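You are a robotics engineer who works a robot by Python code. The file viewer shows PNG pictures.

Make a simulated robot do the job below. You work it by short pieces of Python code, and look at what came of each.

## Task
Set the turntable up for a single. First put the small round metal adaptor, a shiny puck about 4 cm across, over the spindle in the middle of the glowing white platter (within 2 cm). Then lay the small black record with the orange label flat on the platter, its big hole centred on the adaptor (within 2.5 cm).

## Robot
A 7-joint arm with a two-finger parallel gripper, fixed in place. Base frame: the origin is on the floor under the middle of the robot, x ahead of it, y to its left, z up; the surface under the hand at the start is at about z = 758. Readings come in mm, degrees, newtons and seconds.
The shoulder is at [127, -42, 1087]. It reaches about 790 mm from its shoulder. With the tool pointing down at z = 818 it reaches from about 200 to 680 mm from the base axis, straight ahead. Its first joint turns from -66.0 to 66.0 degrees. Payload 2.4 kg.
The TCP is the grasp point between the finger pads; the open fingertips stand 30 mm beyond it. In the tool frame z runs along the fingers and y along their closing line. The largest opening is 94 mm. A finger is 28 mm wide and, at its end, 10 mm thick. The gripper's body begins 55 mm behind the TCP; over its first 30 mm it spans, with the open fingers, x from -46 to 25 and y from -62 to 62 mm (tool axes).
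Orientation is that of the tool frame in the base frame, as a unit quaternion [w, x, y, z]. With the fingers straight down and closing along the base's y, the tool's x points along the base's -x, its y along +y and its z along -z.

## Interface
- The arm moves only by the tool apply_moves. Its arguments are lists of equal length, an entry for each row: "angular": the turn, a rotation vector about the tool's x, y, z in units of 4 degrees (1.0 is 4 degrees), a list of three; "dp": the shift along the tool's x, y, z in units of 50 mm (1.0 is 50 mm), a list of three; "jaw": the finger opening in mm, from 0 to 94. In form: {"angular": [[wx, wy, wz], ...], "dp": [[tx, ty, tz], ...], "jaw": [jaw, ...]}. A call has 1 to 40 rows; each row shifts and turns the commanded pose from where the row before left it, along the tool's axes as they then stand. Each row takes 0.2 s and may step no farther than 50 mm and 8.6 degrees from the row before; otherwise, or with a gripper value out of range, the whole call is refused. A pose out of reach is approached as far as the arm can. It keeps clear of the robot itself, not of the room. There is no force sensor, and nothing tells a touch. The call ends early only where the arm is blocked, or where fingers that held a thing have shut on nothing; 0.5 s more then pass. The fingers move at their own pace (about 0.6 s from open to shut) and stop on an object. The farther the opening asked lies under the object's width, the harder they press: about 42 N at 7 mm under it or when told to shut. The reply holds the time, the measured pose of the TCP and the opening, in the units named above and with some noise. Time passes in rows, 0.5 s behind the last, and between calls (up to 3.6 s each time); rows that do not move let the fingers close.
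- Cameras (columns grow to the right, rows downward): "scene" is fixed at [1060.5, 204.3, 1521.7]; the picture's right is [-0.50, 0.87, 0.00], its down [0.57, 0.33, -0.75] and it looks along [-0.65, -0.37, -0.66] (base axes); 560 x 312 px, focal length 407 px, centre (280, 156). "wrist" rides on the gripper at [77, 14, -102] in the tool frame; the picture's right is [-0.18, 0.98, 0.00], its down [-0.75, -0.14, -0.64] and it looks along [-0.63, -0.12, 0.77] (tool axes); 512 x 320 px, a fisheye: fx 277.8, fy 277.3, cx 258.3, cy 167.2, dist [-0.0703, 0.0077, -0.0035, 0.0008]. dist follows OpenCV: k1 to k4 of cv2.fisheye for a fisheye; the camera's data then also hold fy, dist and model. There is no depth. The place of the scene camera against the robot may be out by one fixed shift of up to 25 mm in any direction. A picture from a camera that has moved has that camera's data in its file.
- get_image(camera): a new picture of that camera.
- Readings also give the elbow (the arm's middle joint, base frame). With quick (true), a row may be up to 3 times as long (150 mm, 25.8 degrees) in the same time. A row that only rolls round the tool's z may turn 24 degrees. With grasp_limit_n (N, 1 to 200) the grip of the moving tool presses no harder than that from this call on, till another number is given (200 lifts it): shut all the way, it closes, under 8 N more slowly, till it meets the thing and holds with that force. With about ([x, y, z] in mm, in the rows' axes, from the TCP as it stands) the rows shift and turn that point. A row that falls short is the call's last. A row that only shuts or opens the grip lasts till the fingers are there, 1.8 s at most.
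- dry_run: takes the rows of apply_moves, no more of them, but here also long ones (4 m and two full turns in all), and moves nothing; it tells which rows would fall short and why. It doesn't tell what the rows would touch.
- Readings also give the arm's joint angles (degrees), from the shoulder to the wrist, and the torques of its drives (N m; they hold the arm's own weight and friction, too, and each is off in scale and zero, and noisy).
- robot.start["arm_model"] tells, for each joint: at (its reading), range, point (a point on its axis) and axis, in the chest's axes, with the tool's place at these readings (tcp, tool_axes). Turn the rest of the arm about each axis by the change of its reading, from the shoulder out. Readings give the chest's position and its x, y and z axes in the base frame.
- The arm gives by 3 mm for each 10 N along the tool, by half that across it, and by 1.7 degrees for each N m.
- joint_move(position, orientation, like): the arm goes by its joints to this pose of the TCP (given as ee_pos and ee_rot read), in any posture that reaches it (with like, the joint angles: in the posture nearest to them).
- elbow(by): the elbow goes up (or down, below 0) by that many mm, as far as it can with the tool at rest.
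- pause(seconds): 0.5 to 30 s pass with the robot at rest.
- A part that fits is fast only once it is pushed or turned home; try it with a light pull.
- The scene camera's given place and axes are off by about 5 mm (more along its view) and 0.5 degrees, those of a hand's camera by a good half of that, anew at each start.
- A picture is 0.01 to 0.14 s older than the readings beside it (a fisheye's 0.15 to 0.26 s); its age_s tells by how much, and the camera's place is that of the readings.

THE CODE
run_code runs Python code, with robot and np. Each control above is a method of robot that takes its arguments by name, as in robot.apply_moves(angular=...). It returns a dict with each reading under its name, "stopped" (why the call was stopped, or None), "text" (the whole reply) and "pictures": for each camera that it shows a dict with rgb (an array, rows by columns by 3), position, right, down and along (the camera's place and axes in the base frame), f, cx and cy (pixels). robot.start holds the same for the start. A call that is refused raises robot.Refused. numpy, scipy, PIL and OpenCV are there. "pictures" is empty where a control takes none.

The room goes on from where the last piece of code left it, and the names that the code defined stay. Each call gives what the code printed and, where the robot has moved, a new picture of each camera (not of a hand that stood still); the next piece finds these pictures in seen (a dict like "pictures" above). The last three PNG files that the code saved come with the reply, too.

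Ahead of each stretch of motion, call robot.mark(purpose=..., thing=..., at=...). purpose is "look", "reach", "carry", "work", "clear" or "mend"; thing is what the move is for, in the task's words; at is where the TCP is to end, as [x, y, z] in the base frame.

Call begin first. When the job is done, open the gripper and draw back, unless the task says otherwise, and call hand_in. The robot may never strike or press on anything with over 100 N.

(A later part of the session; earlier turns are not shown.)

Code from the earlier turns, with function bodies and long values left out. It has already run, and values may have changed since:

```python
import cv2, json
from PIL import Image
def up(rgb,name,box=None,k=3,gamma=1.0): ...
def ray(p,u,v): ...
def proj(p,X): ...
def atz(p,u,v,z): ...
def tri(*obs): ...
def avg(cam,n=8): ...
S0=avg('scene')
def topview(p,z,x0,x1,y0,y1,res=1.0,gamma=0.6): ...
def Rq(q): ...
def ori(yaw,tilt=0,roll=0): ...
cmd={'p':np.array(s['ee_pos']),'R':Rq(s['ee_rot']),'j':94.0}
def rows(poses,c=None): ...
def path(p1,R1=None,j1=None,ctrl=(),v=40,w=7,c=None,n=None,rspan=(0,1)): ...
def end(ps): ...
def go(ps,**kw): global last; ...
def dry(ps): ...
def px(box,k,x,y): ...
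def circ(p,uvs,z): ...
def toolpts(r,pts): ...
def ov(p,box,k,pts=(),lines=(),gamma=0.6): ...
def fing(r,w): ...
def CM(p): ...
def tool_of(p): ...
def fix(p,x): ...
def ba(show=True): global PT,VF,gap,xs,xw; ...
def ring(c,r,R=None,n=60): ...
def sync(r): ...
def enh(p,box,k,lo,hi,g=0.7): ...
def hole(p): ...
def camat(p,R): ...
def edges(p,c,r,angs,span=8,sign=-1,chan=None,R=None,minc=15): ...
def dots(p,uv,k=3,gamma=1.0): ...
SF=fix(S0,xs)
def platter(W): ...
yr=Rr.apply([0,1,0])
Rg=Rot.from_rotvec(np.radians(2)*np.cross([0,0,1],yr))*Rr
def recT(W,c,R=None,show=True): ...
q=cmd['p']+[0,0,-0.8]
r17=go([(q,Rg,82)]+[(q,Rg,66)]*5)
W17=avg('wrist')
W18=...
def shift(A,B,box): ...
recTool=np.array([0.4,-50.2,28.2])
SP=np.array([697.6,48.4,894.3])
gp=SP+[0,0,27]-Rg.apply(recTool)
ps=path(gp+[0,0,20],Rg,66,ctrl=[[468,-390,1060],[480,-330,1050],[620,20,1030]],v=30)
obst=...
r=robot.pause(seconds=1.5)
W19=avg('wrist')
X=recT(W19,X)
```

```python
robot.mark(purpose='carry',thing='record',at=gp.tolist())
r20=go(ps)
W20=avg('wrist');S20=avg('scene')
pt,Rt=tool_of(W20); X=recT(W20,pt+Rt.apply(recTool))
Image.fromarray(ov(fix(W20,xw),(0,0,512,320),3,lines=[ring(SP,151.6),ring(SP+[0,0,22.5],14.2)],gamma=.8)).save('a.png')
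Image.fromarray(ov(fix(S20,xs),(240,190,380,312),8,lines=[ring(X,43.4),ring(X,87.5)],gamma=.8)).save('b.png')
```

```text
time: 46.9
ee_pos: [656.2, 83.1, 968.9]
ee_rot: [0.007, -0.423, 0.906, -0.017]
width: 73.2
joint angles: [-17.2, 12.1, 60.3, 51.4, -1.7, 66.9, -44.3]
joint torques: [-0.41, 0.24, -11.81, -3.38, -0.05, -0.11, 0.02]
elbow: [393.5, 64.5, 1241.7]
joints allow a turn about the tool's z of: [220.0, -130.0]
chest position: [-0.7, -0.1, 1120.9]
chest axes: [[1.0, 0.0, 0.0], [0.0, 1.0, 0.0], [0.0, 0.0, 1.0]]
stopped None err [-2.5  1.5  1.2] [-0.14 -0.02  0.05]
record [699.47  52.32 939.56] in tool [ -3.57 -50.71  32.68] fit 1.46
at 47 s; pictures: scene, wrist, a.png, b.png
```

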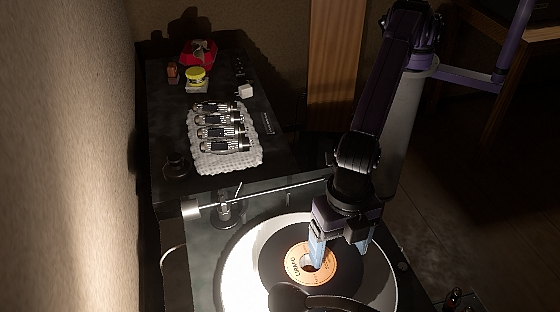

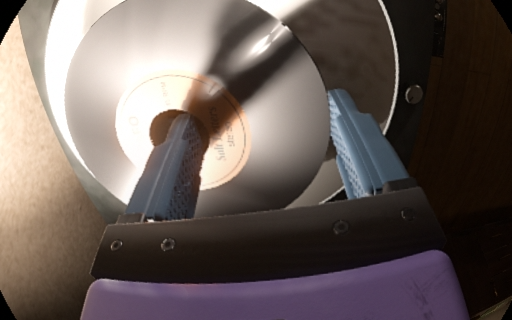

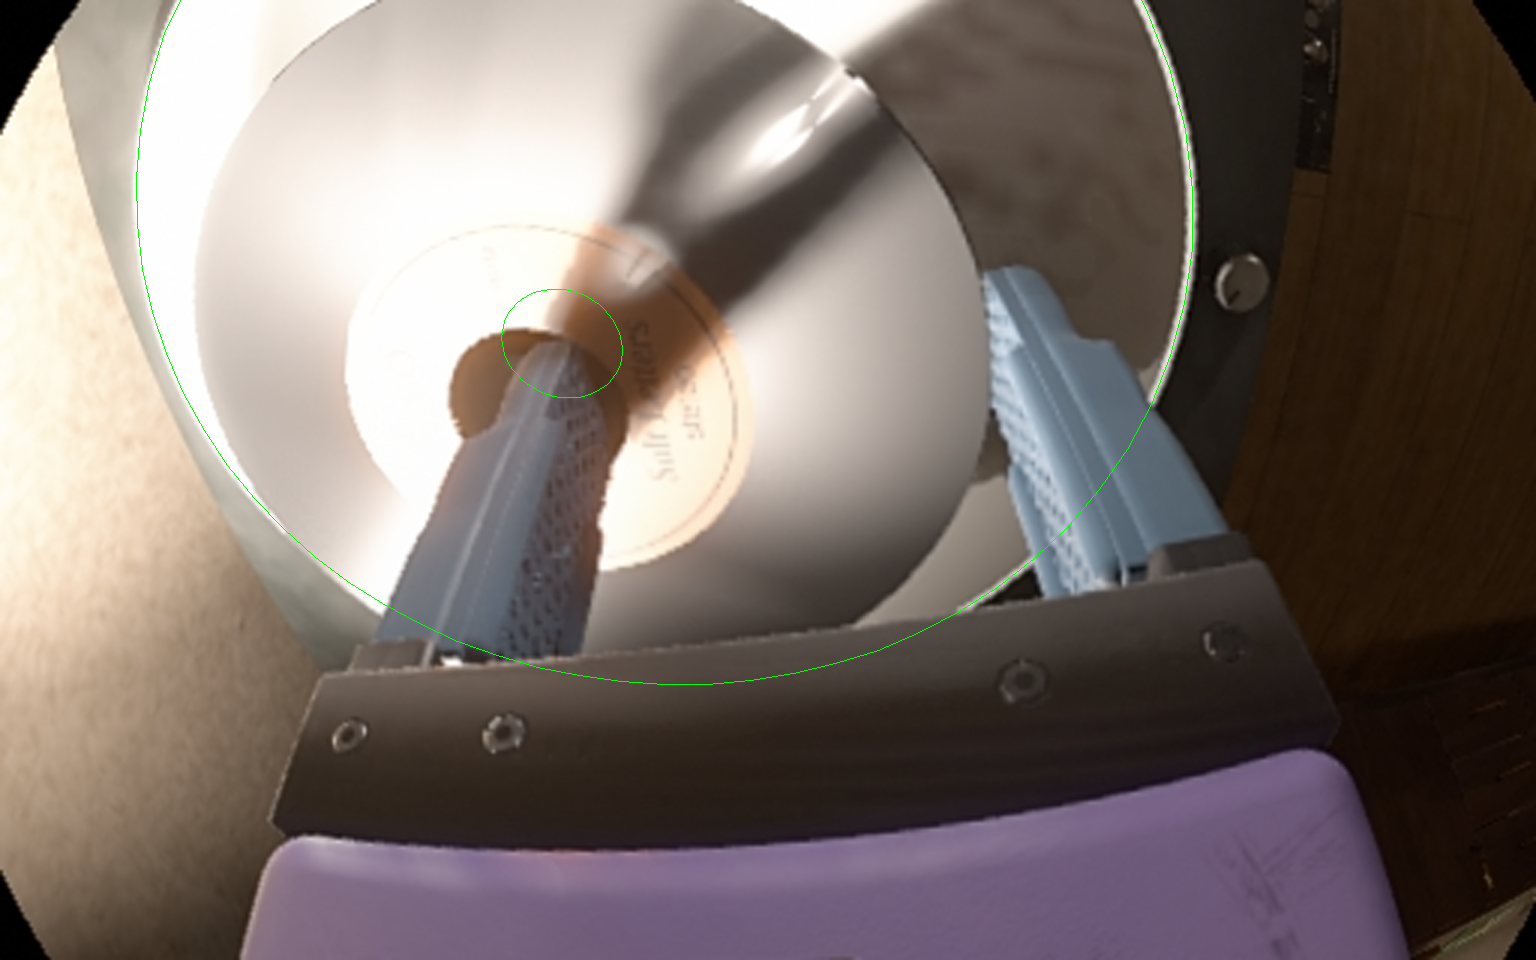

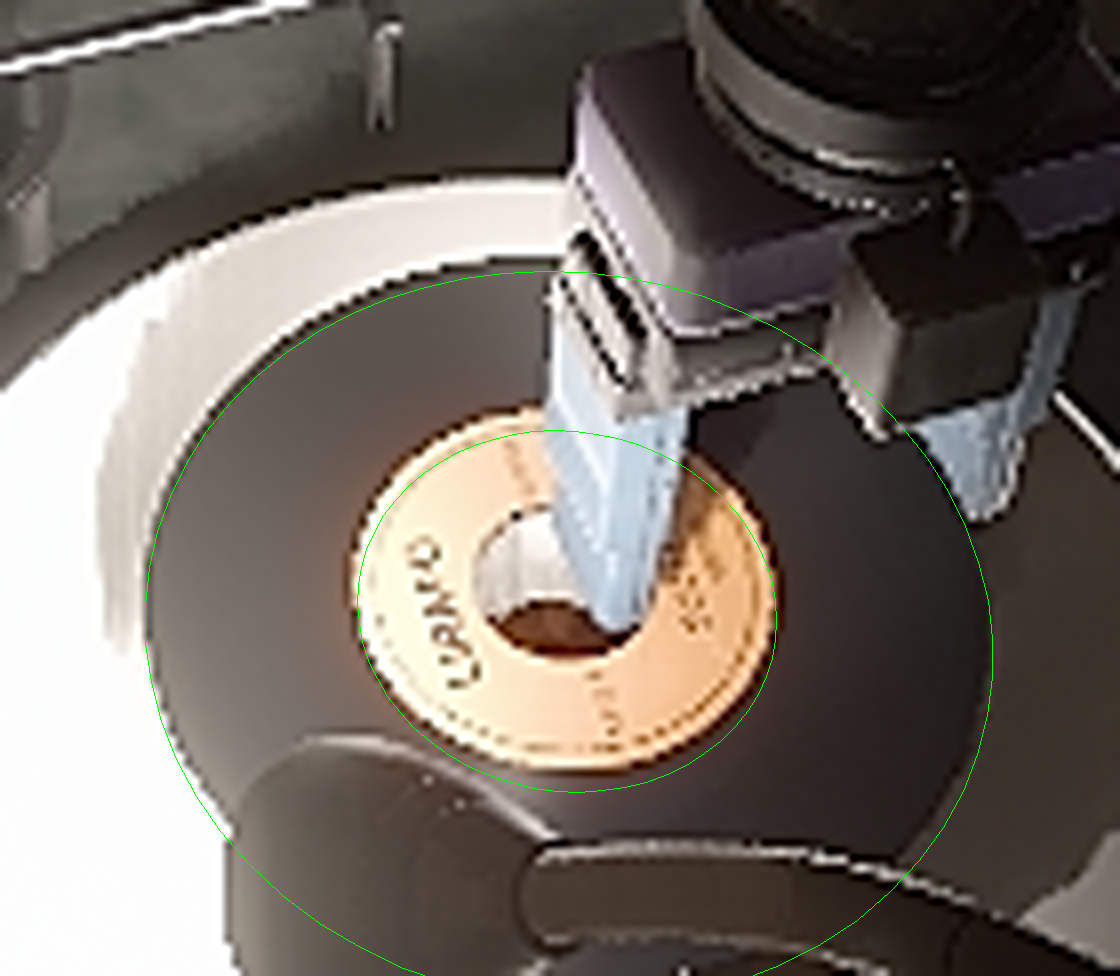

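```python
def platter2(W):
    Wf=fix(W,xw); E=edges(Wf,SP,151.5,list(range(116,176,2))+list(range(290,356,2))+[90,92,94],span=7)
    zs=np.array([890,900.]); C=np.array([circ(Wf,E,z)[0] for z in zs]); t=(C[0,2]-151.6)/(C[0,2]-C[1,2])
    print('fit',circ(Wf,E,895)[1]); return np.r_[C[0,:2]+t*(C[1,:2]-C[0,:2]),890+10*t],E
C,E=platter2(W20); Xr=pt+Rt.apply(recTool); print(C,Xr,Xr-C)
print('scene+wrist',tri((SF,*px((240,190),8,565,583)),(fix(W20,xw),*proj(fix(W20,xw),Xr)[0])))
print('adaptor top by scene',atz(SF,*px((275,240),12,407,381),916.5))
a=ov(fix(W20,xw),(0,0,512,320),3,lines=[ring(Xr,87.5),ring(Xr,19),ring(Xr,43.4)],gamma=1.3)
for q in E: cv2.circle(a,tuple(((q+.5)*3).astype(int).tolist()),2,(255,0,0),-1)
Image.fromarray(a).save('a.png')
```

```text
fit 4.45
[697.96073598  48.97669393 896.15654206] [696.38989545  49.72887615 944.02438709] [-1.57084053  0.75218222 47.86784503]
scene+wrist (array([697.4,  50.4, 942.6]), [np.float64(0.5), np.float64(0.5)])
adaptor top by scene [698.22442778  49.26827263 916.5       ]
at 47 s; pictures: a.png
```

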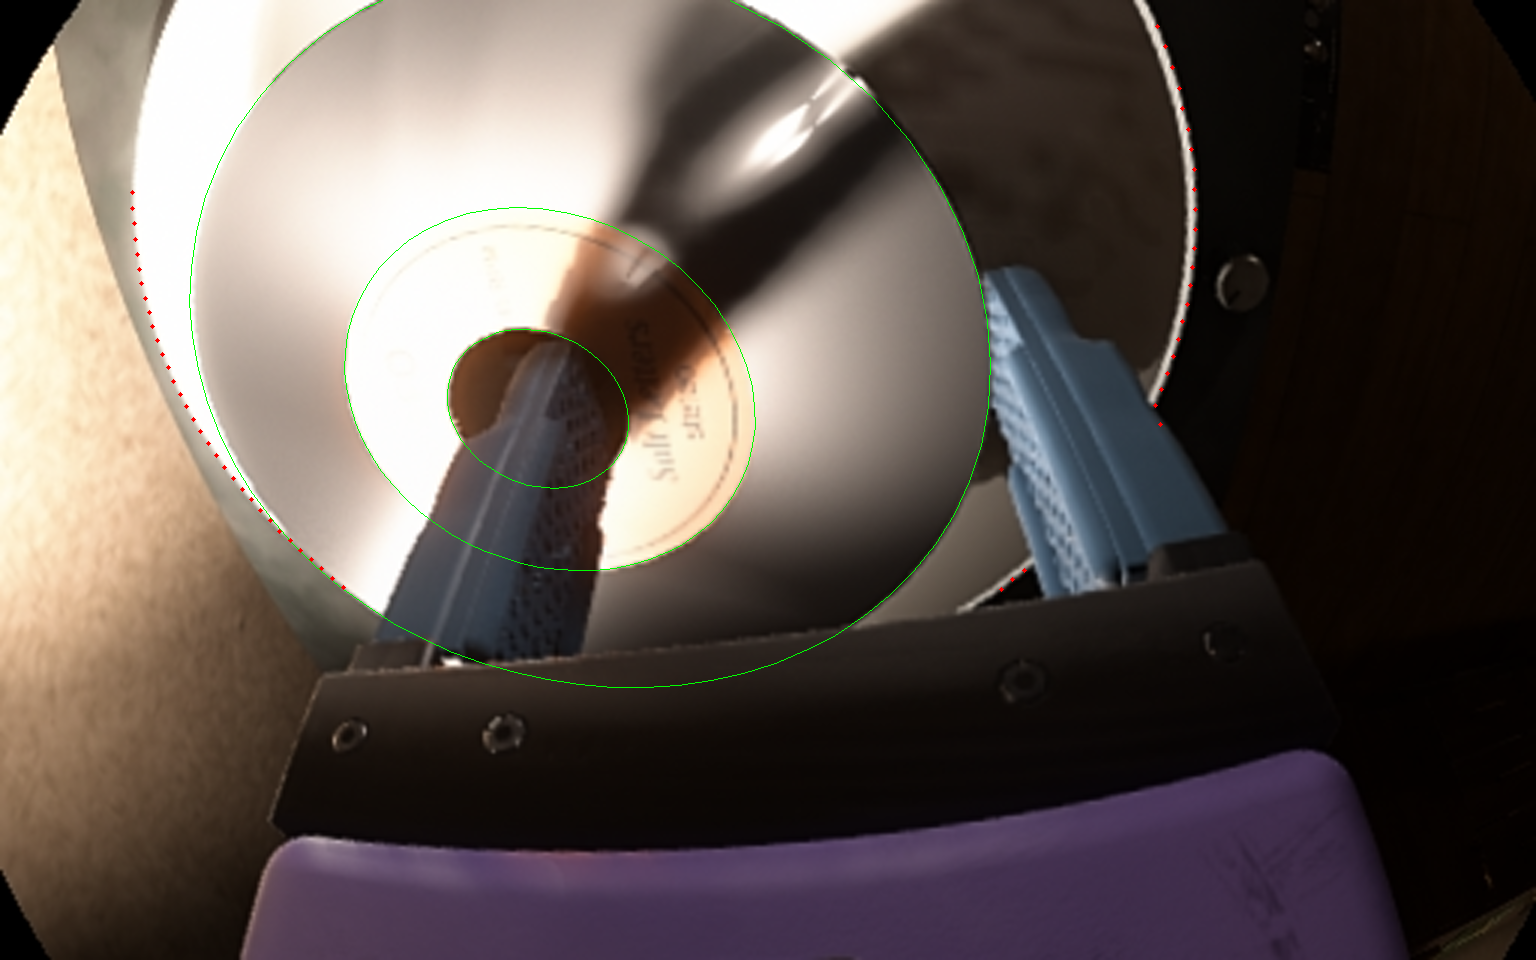

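```python
q=cmd['p']+[1.2,-1.1,-21.7]
robot.mark(purpose='carry',thing='record',at=q.tolist())
r21=go(path(q,n=5))
W21=avg('wrist');S21=avg('scene')
pt,Rt=tool_of(W21); C,E=platter2(W21); Xr=pt+Rt.apply(recTool); print(C,Xr,Xr-C)
Image.fromarray(ov(fix(W21,xw),(120,80,250,190),8,gamma=.9)).save('a.png')
Image.fromarray(ov(fix(S21,xs),(275,240,345,300),12,gamma=.8)).save('b.png')
```

```text
time: 48.4
ee_pos: [657.9, 81.2, 945.8]
ee_rot: [0.008, -0.424, 0.906, -0.017]
width: 73.2
joint angles: [-17.0, 11.9, 62.8, 51.3, -1.7, 64.4, -44.3]
joint torques: [-0.39, 0.03, -11.63, -3.56, -0.1, -0.15, -0.01]
elbow: [397.7, 64.6, 1228.5]
joints allow a turn about the tool's z of: [220.0, -130.0]
chest position: [-0.7, -0.1, 1120.9]
chest axes: [[1.0, 0.0, 0.0], [0.0, 1.0, 0.0], [0.0, 0.0, 1.0]]
stopped None err [-2.   0.7 -0.2] [-0.09 -0.12  0.16]
fit 7.29
[698.28707441  47.38092762 893.74108053] [698.9174038   47.50970037 919.09811425] [ 0.63032938  0.12877275 25.35703372]
at 48 s; pictures: scene, wrist, a.png, b.png
```

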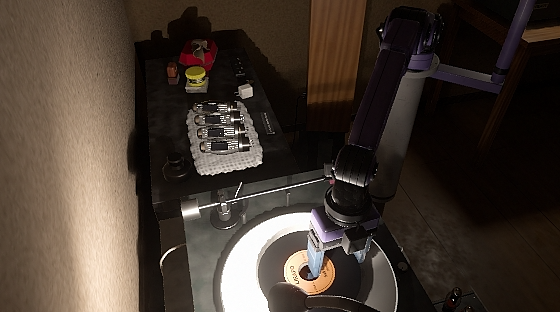

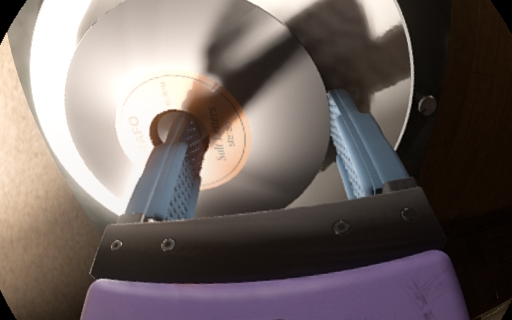

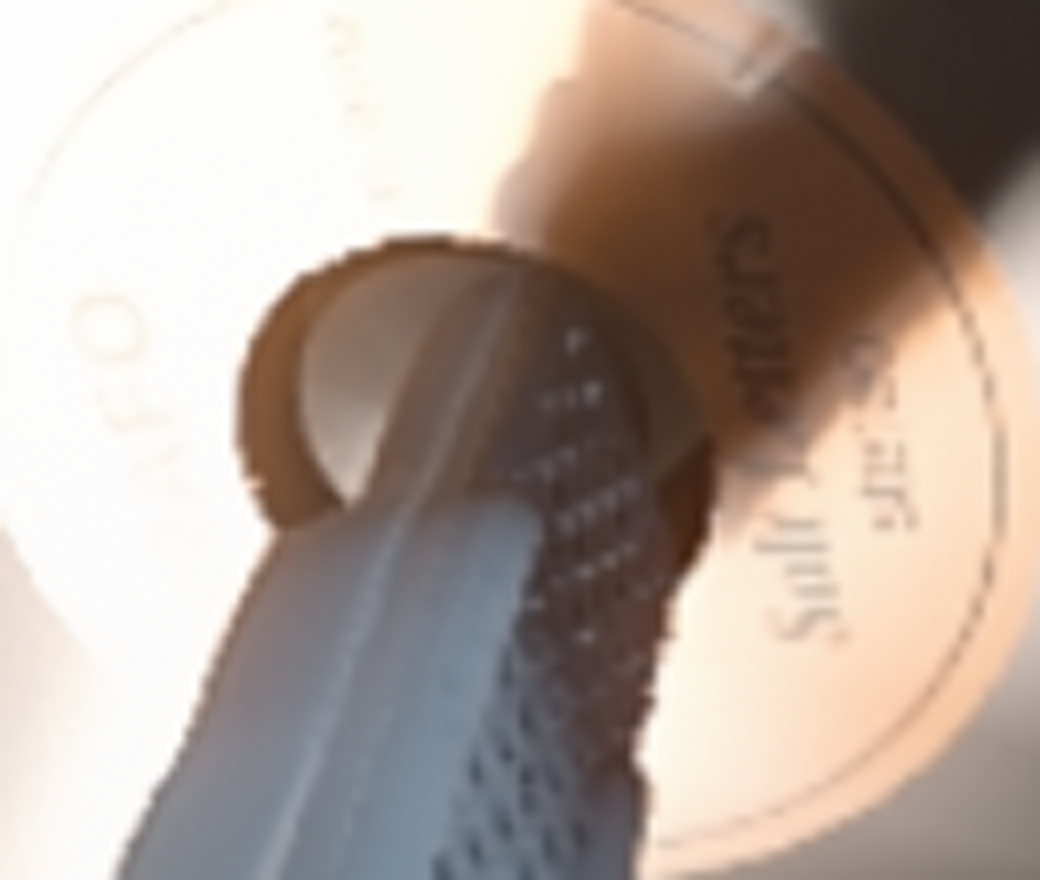

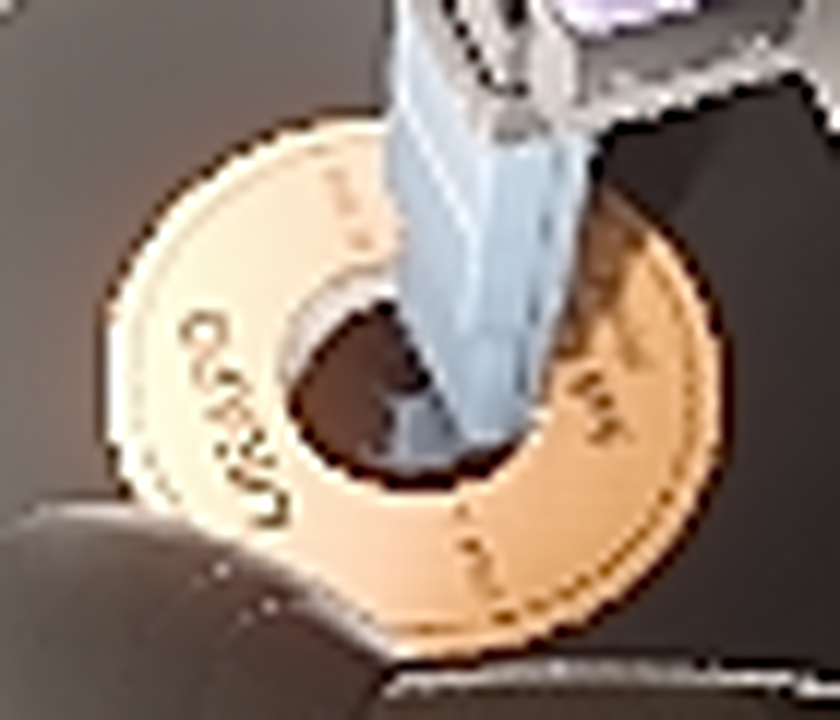

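```python
home=np.array([560,85,1060.])
robot.mark(purpose='clear',thing='record',at=home.tolist())
r22=go([(cmd['p'],Rg,84)])
W22=avg('wrist');S22=avg('scene')
C,E=platter2(W22); print(C)
Image.fromarray(ov(fix(W22,xw),(0,0,512,320),3,lines=[ring(C+[0,0,2],87.5)],gamma=1.1)).save('a.png')
Image.fromarray(ov(fix(S22,xs),(240,190,380,312),8,lines=[ring([698,49,896.3],43.4),ring([698,49,896.3],87.5)],gamma=.8)).save('b.png')
```

```text
time: 49.1
ee_pos: [657.9, 81.2, 945.7]
ee_rot: [0.008, -0.424, 0.906, -0.017]
width: 84.3
joint angles: [-17.0, 11.9, 62.8, 51.3, -1.7, 64.4, -44.3]
joint torques: [-0.04, 0.04, -11.6, -3.47, -0.11, -0.03, -0.01]
elbow: [397.7, 64.6, 1228.5]
joints allow a turn about the tool's z of: [220.0, -130.0]
chest position: [-0.7, -0.1, 1120.9]
chest axes: [[1.0, 0.0, 0.0], [0.0, 1.0, 0.0], [0.0, 0.0, 1.0]]
stopped None err [-2.   0.7 -0.3] [-0.09 -0.12  0.16]
fit 8.13
[699.0005317   47.89075665 893.200409  ]
at 49 s; pictures: scene, wrist, a.png, b.png
```

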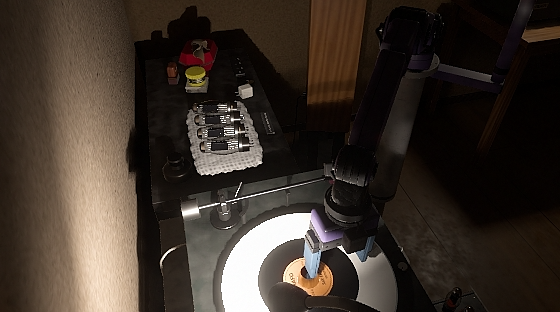

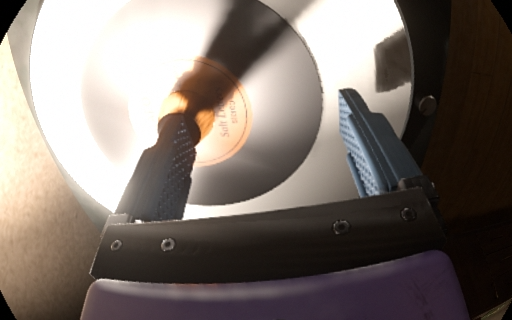

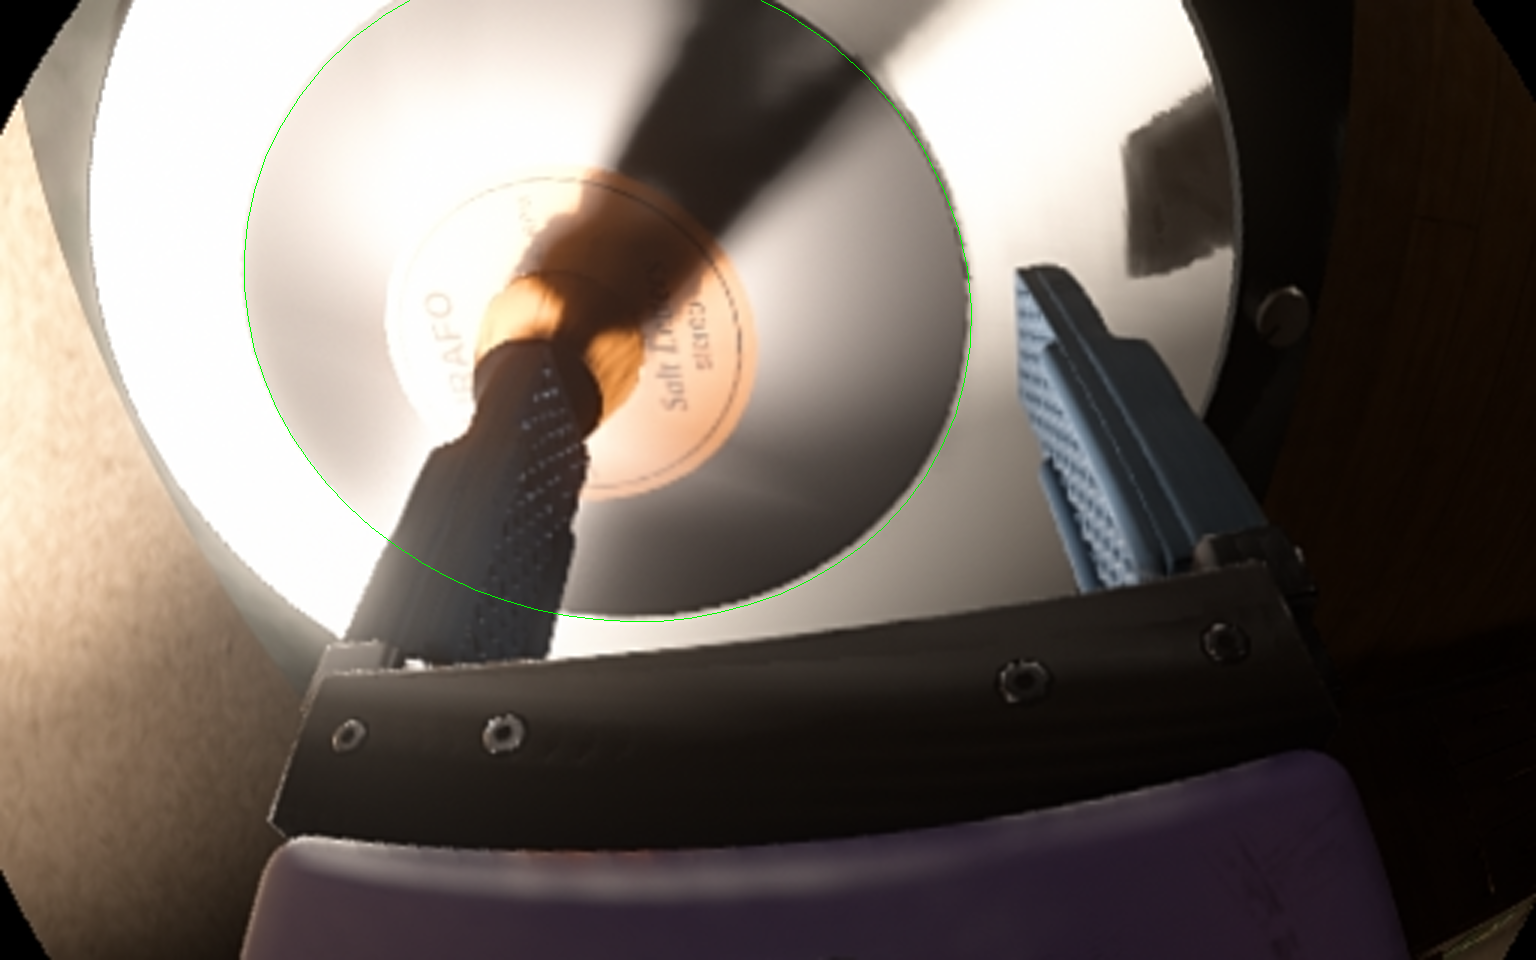

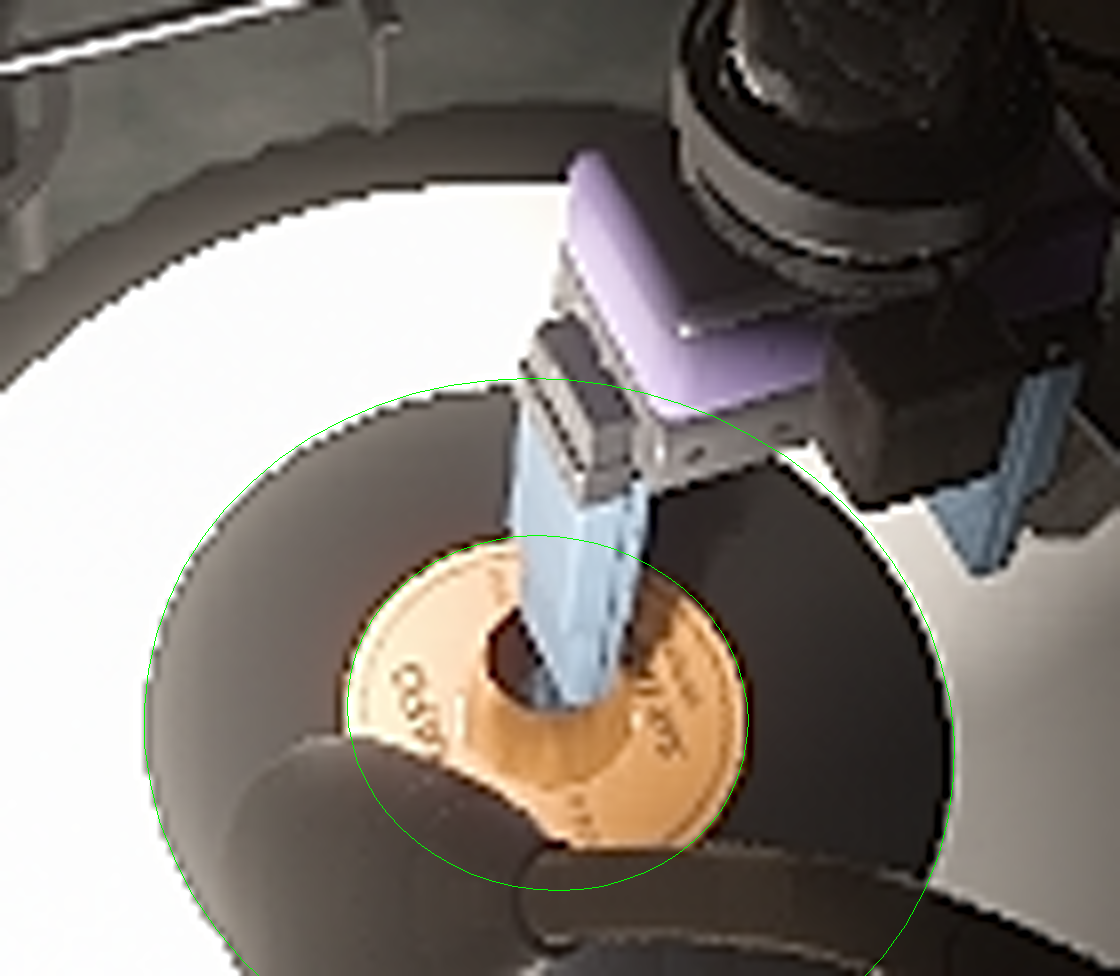

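```python
home=np.array([530,85,1090.])
robot.mark(purpose='clear',thing='record',at=home.tolist())
ps=path(home,Rg,94,ctrl=[cmd['p']+[-5,0,90]],v=36); dry(ps)
r23=go(ps)
W23=avg('wrist');S23=avg('scene'); S23f=fix(S23,xs); W23f=fix(W23,xw)
Es=edges(S23f,[698,49,896],87.5,range(100,300,5),span=7,sign=1); Ew=edges(W23f,[698,49,896],87.5,range(100,330,5),span=7,sign=1)
for z in (894,896,898): print(z,circ(S23f,Es,z),circ(W23f,Ew,z))
Image.fromarray(np.vstack([ov(S0,(120,20,440,312),3),ov(S23,(120,20,440,312),3)]).reshape(2,876,960,3).transpose(1,0,2,3).reshape(876,1920,3)).save('a.png')
Image.fromarray(ov(W23f,(0,0,512,320),3,lines=[ring([698,49,896],87.5)],gamma=1)).save('b.png')
```

```text
every row is in reach
time: 51.3
ee_pos: [527.9, 84.2, 1091.2]
ee_rot: [0.008, -0.424, 0.906, -0.017]
width: 94.1
joint angles: [-26.1, 21.9, 24.8, 88.9, -1.7, 64.6, -45.1]
joint torques: [0.1, -0.09, -7.72, -3.5, -0.1, 0.08, 0.05]
elbow: [264.7, 67.7, 1371.8]
joints allow a turn about the tool's z of: [220.0, -130.0]
chest position: [-0.7, -0.1, 1120.9]
chest axes: [[1.0, 0.0, 0.0], [0.0, 1.0, 0.0], [0.0, 0.0, 1.0]]
stopped None err [-2.1 -0.8  1.2] [-0.09 -0.12  0.16]
894 (array([697.78,  48.67,  87.18]), np.float64(0.7)) (array([695.85,  46.8 ,  87.21]), np.float64(1.02))
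896 (array([698.92,  49.17,  86.91]), np.float64(0.69)) (array([694.3 ,  46.72,  86.62]), np.float64(1.01))
898 (array([700.07,  49.66,  86.63]), np.float64(0.69)) (array([692.76,  46.64,  86.04]), np.float64(1.0))
at 51 s; pictures: scene, wrist, a.png, b.png
```

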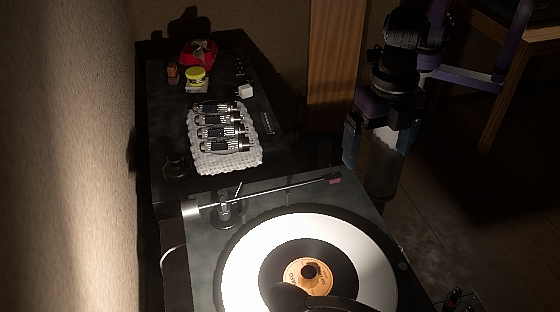

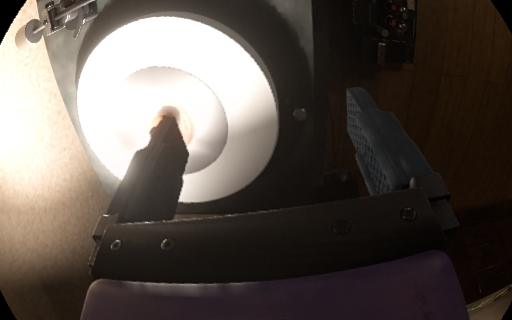

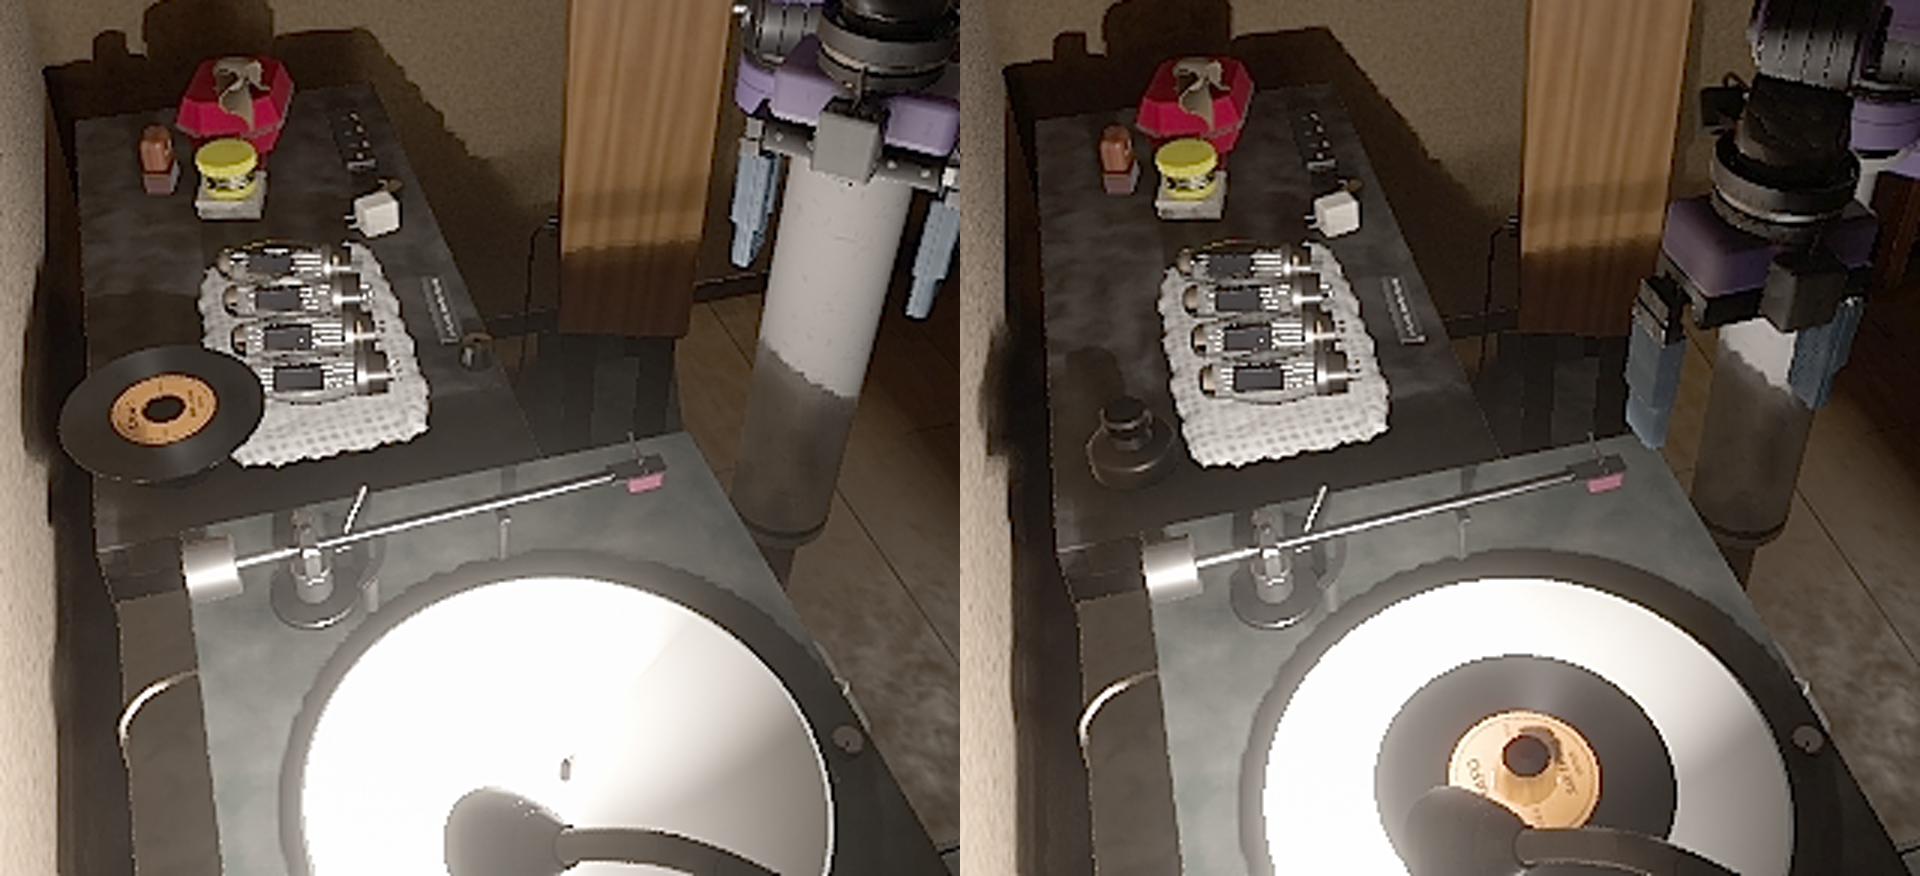

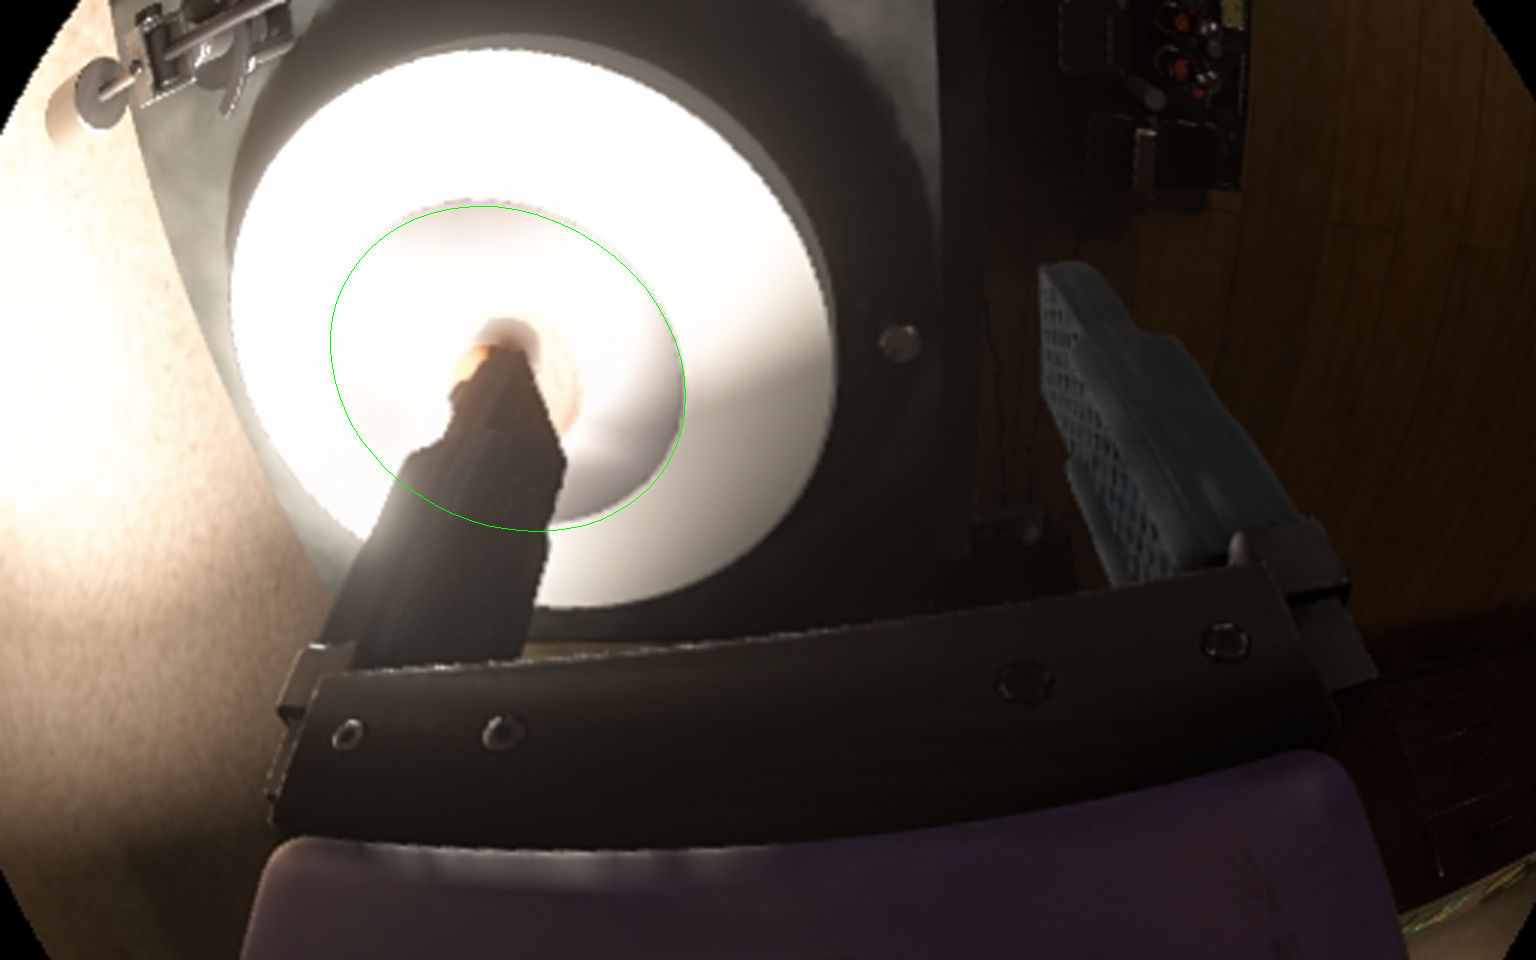

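Request:
hand_in()

```text
Handed in.
```

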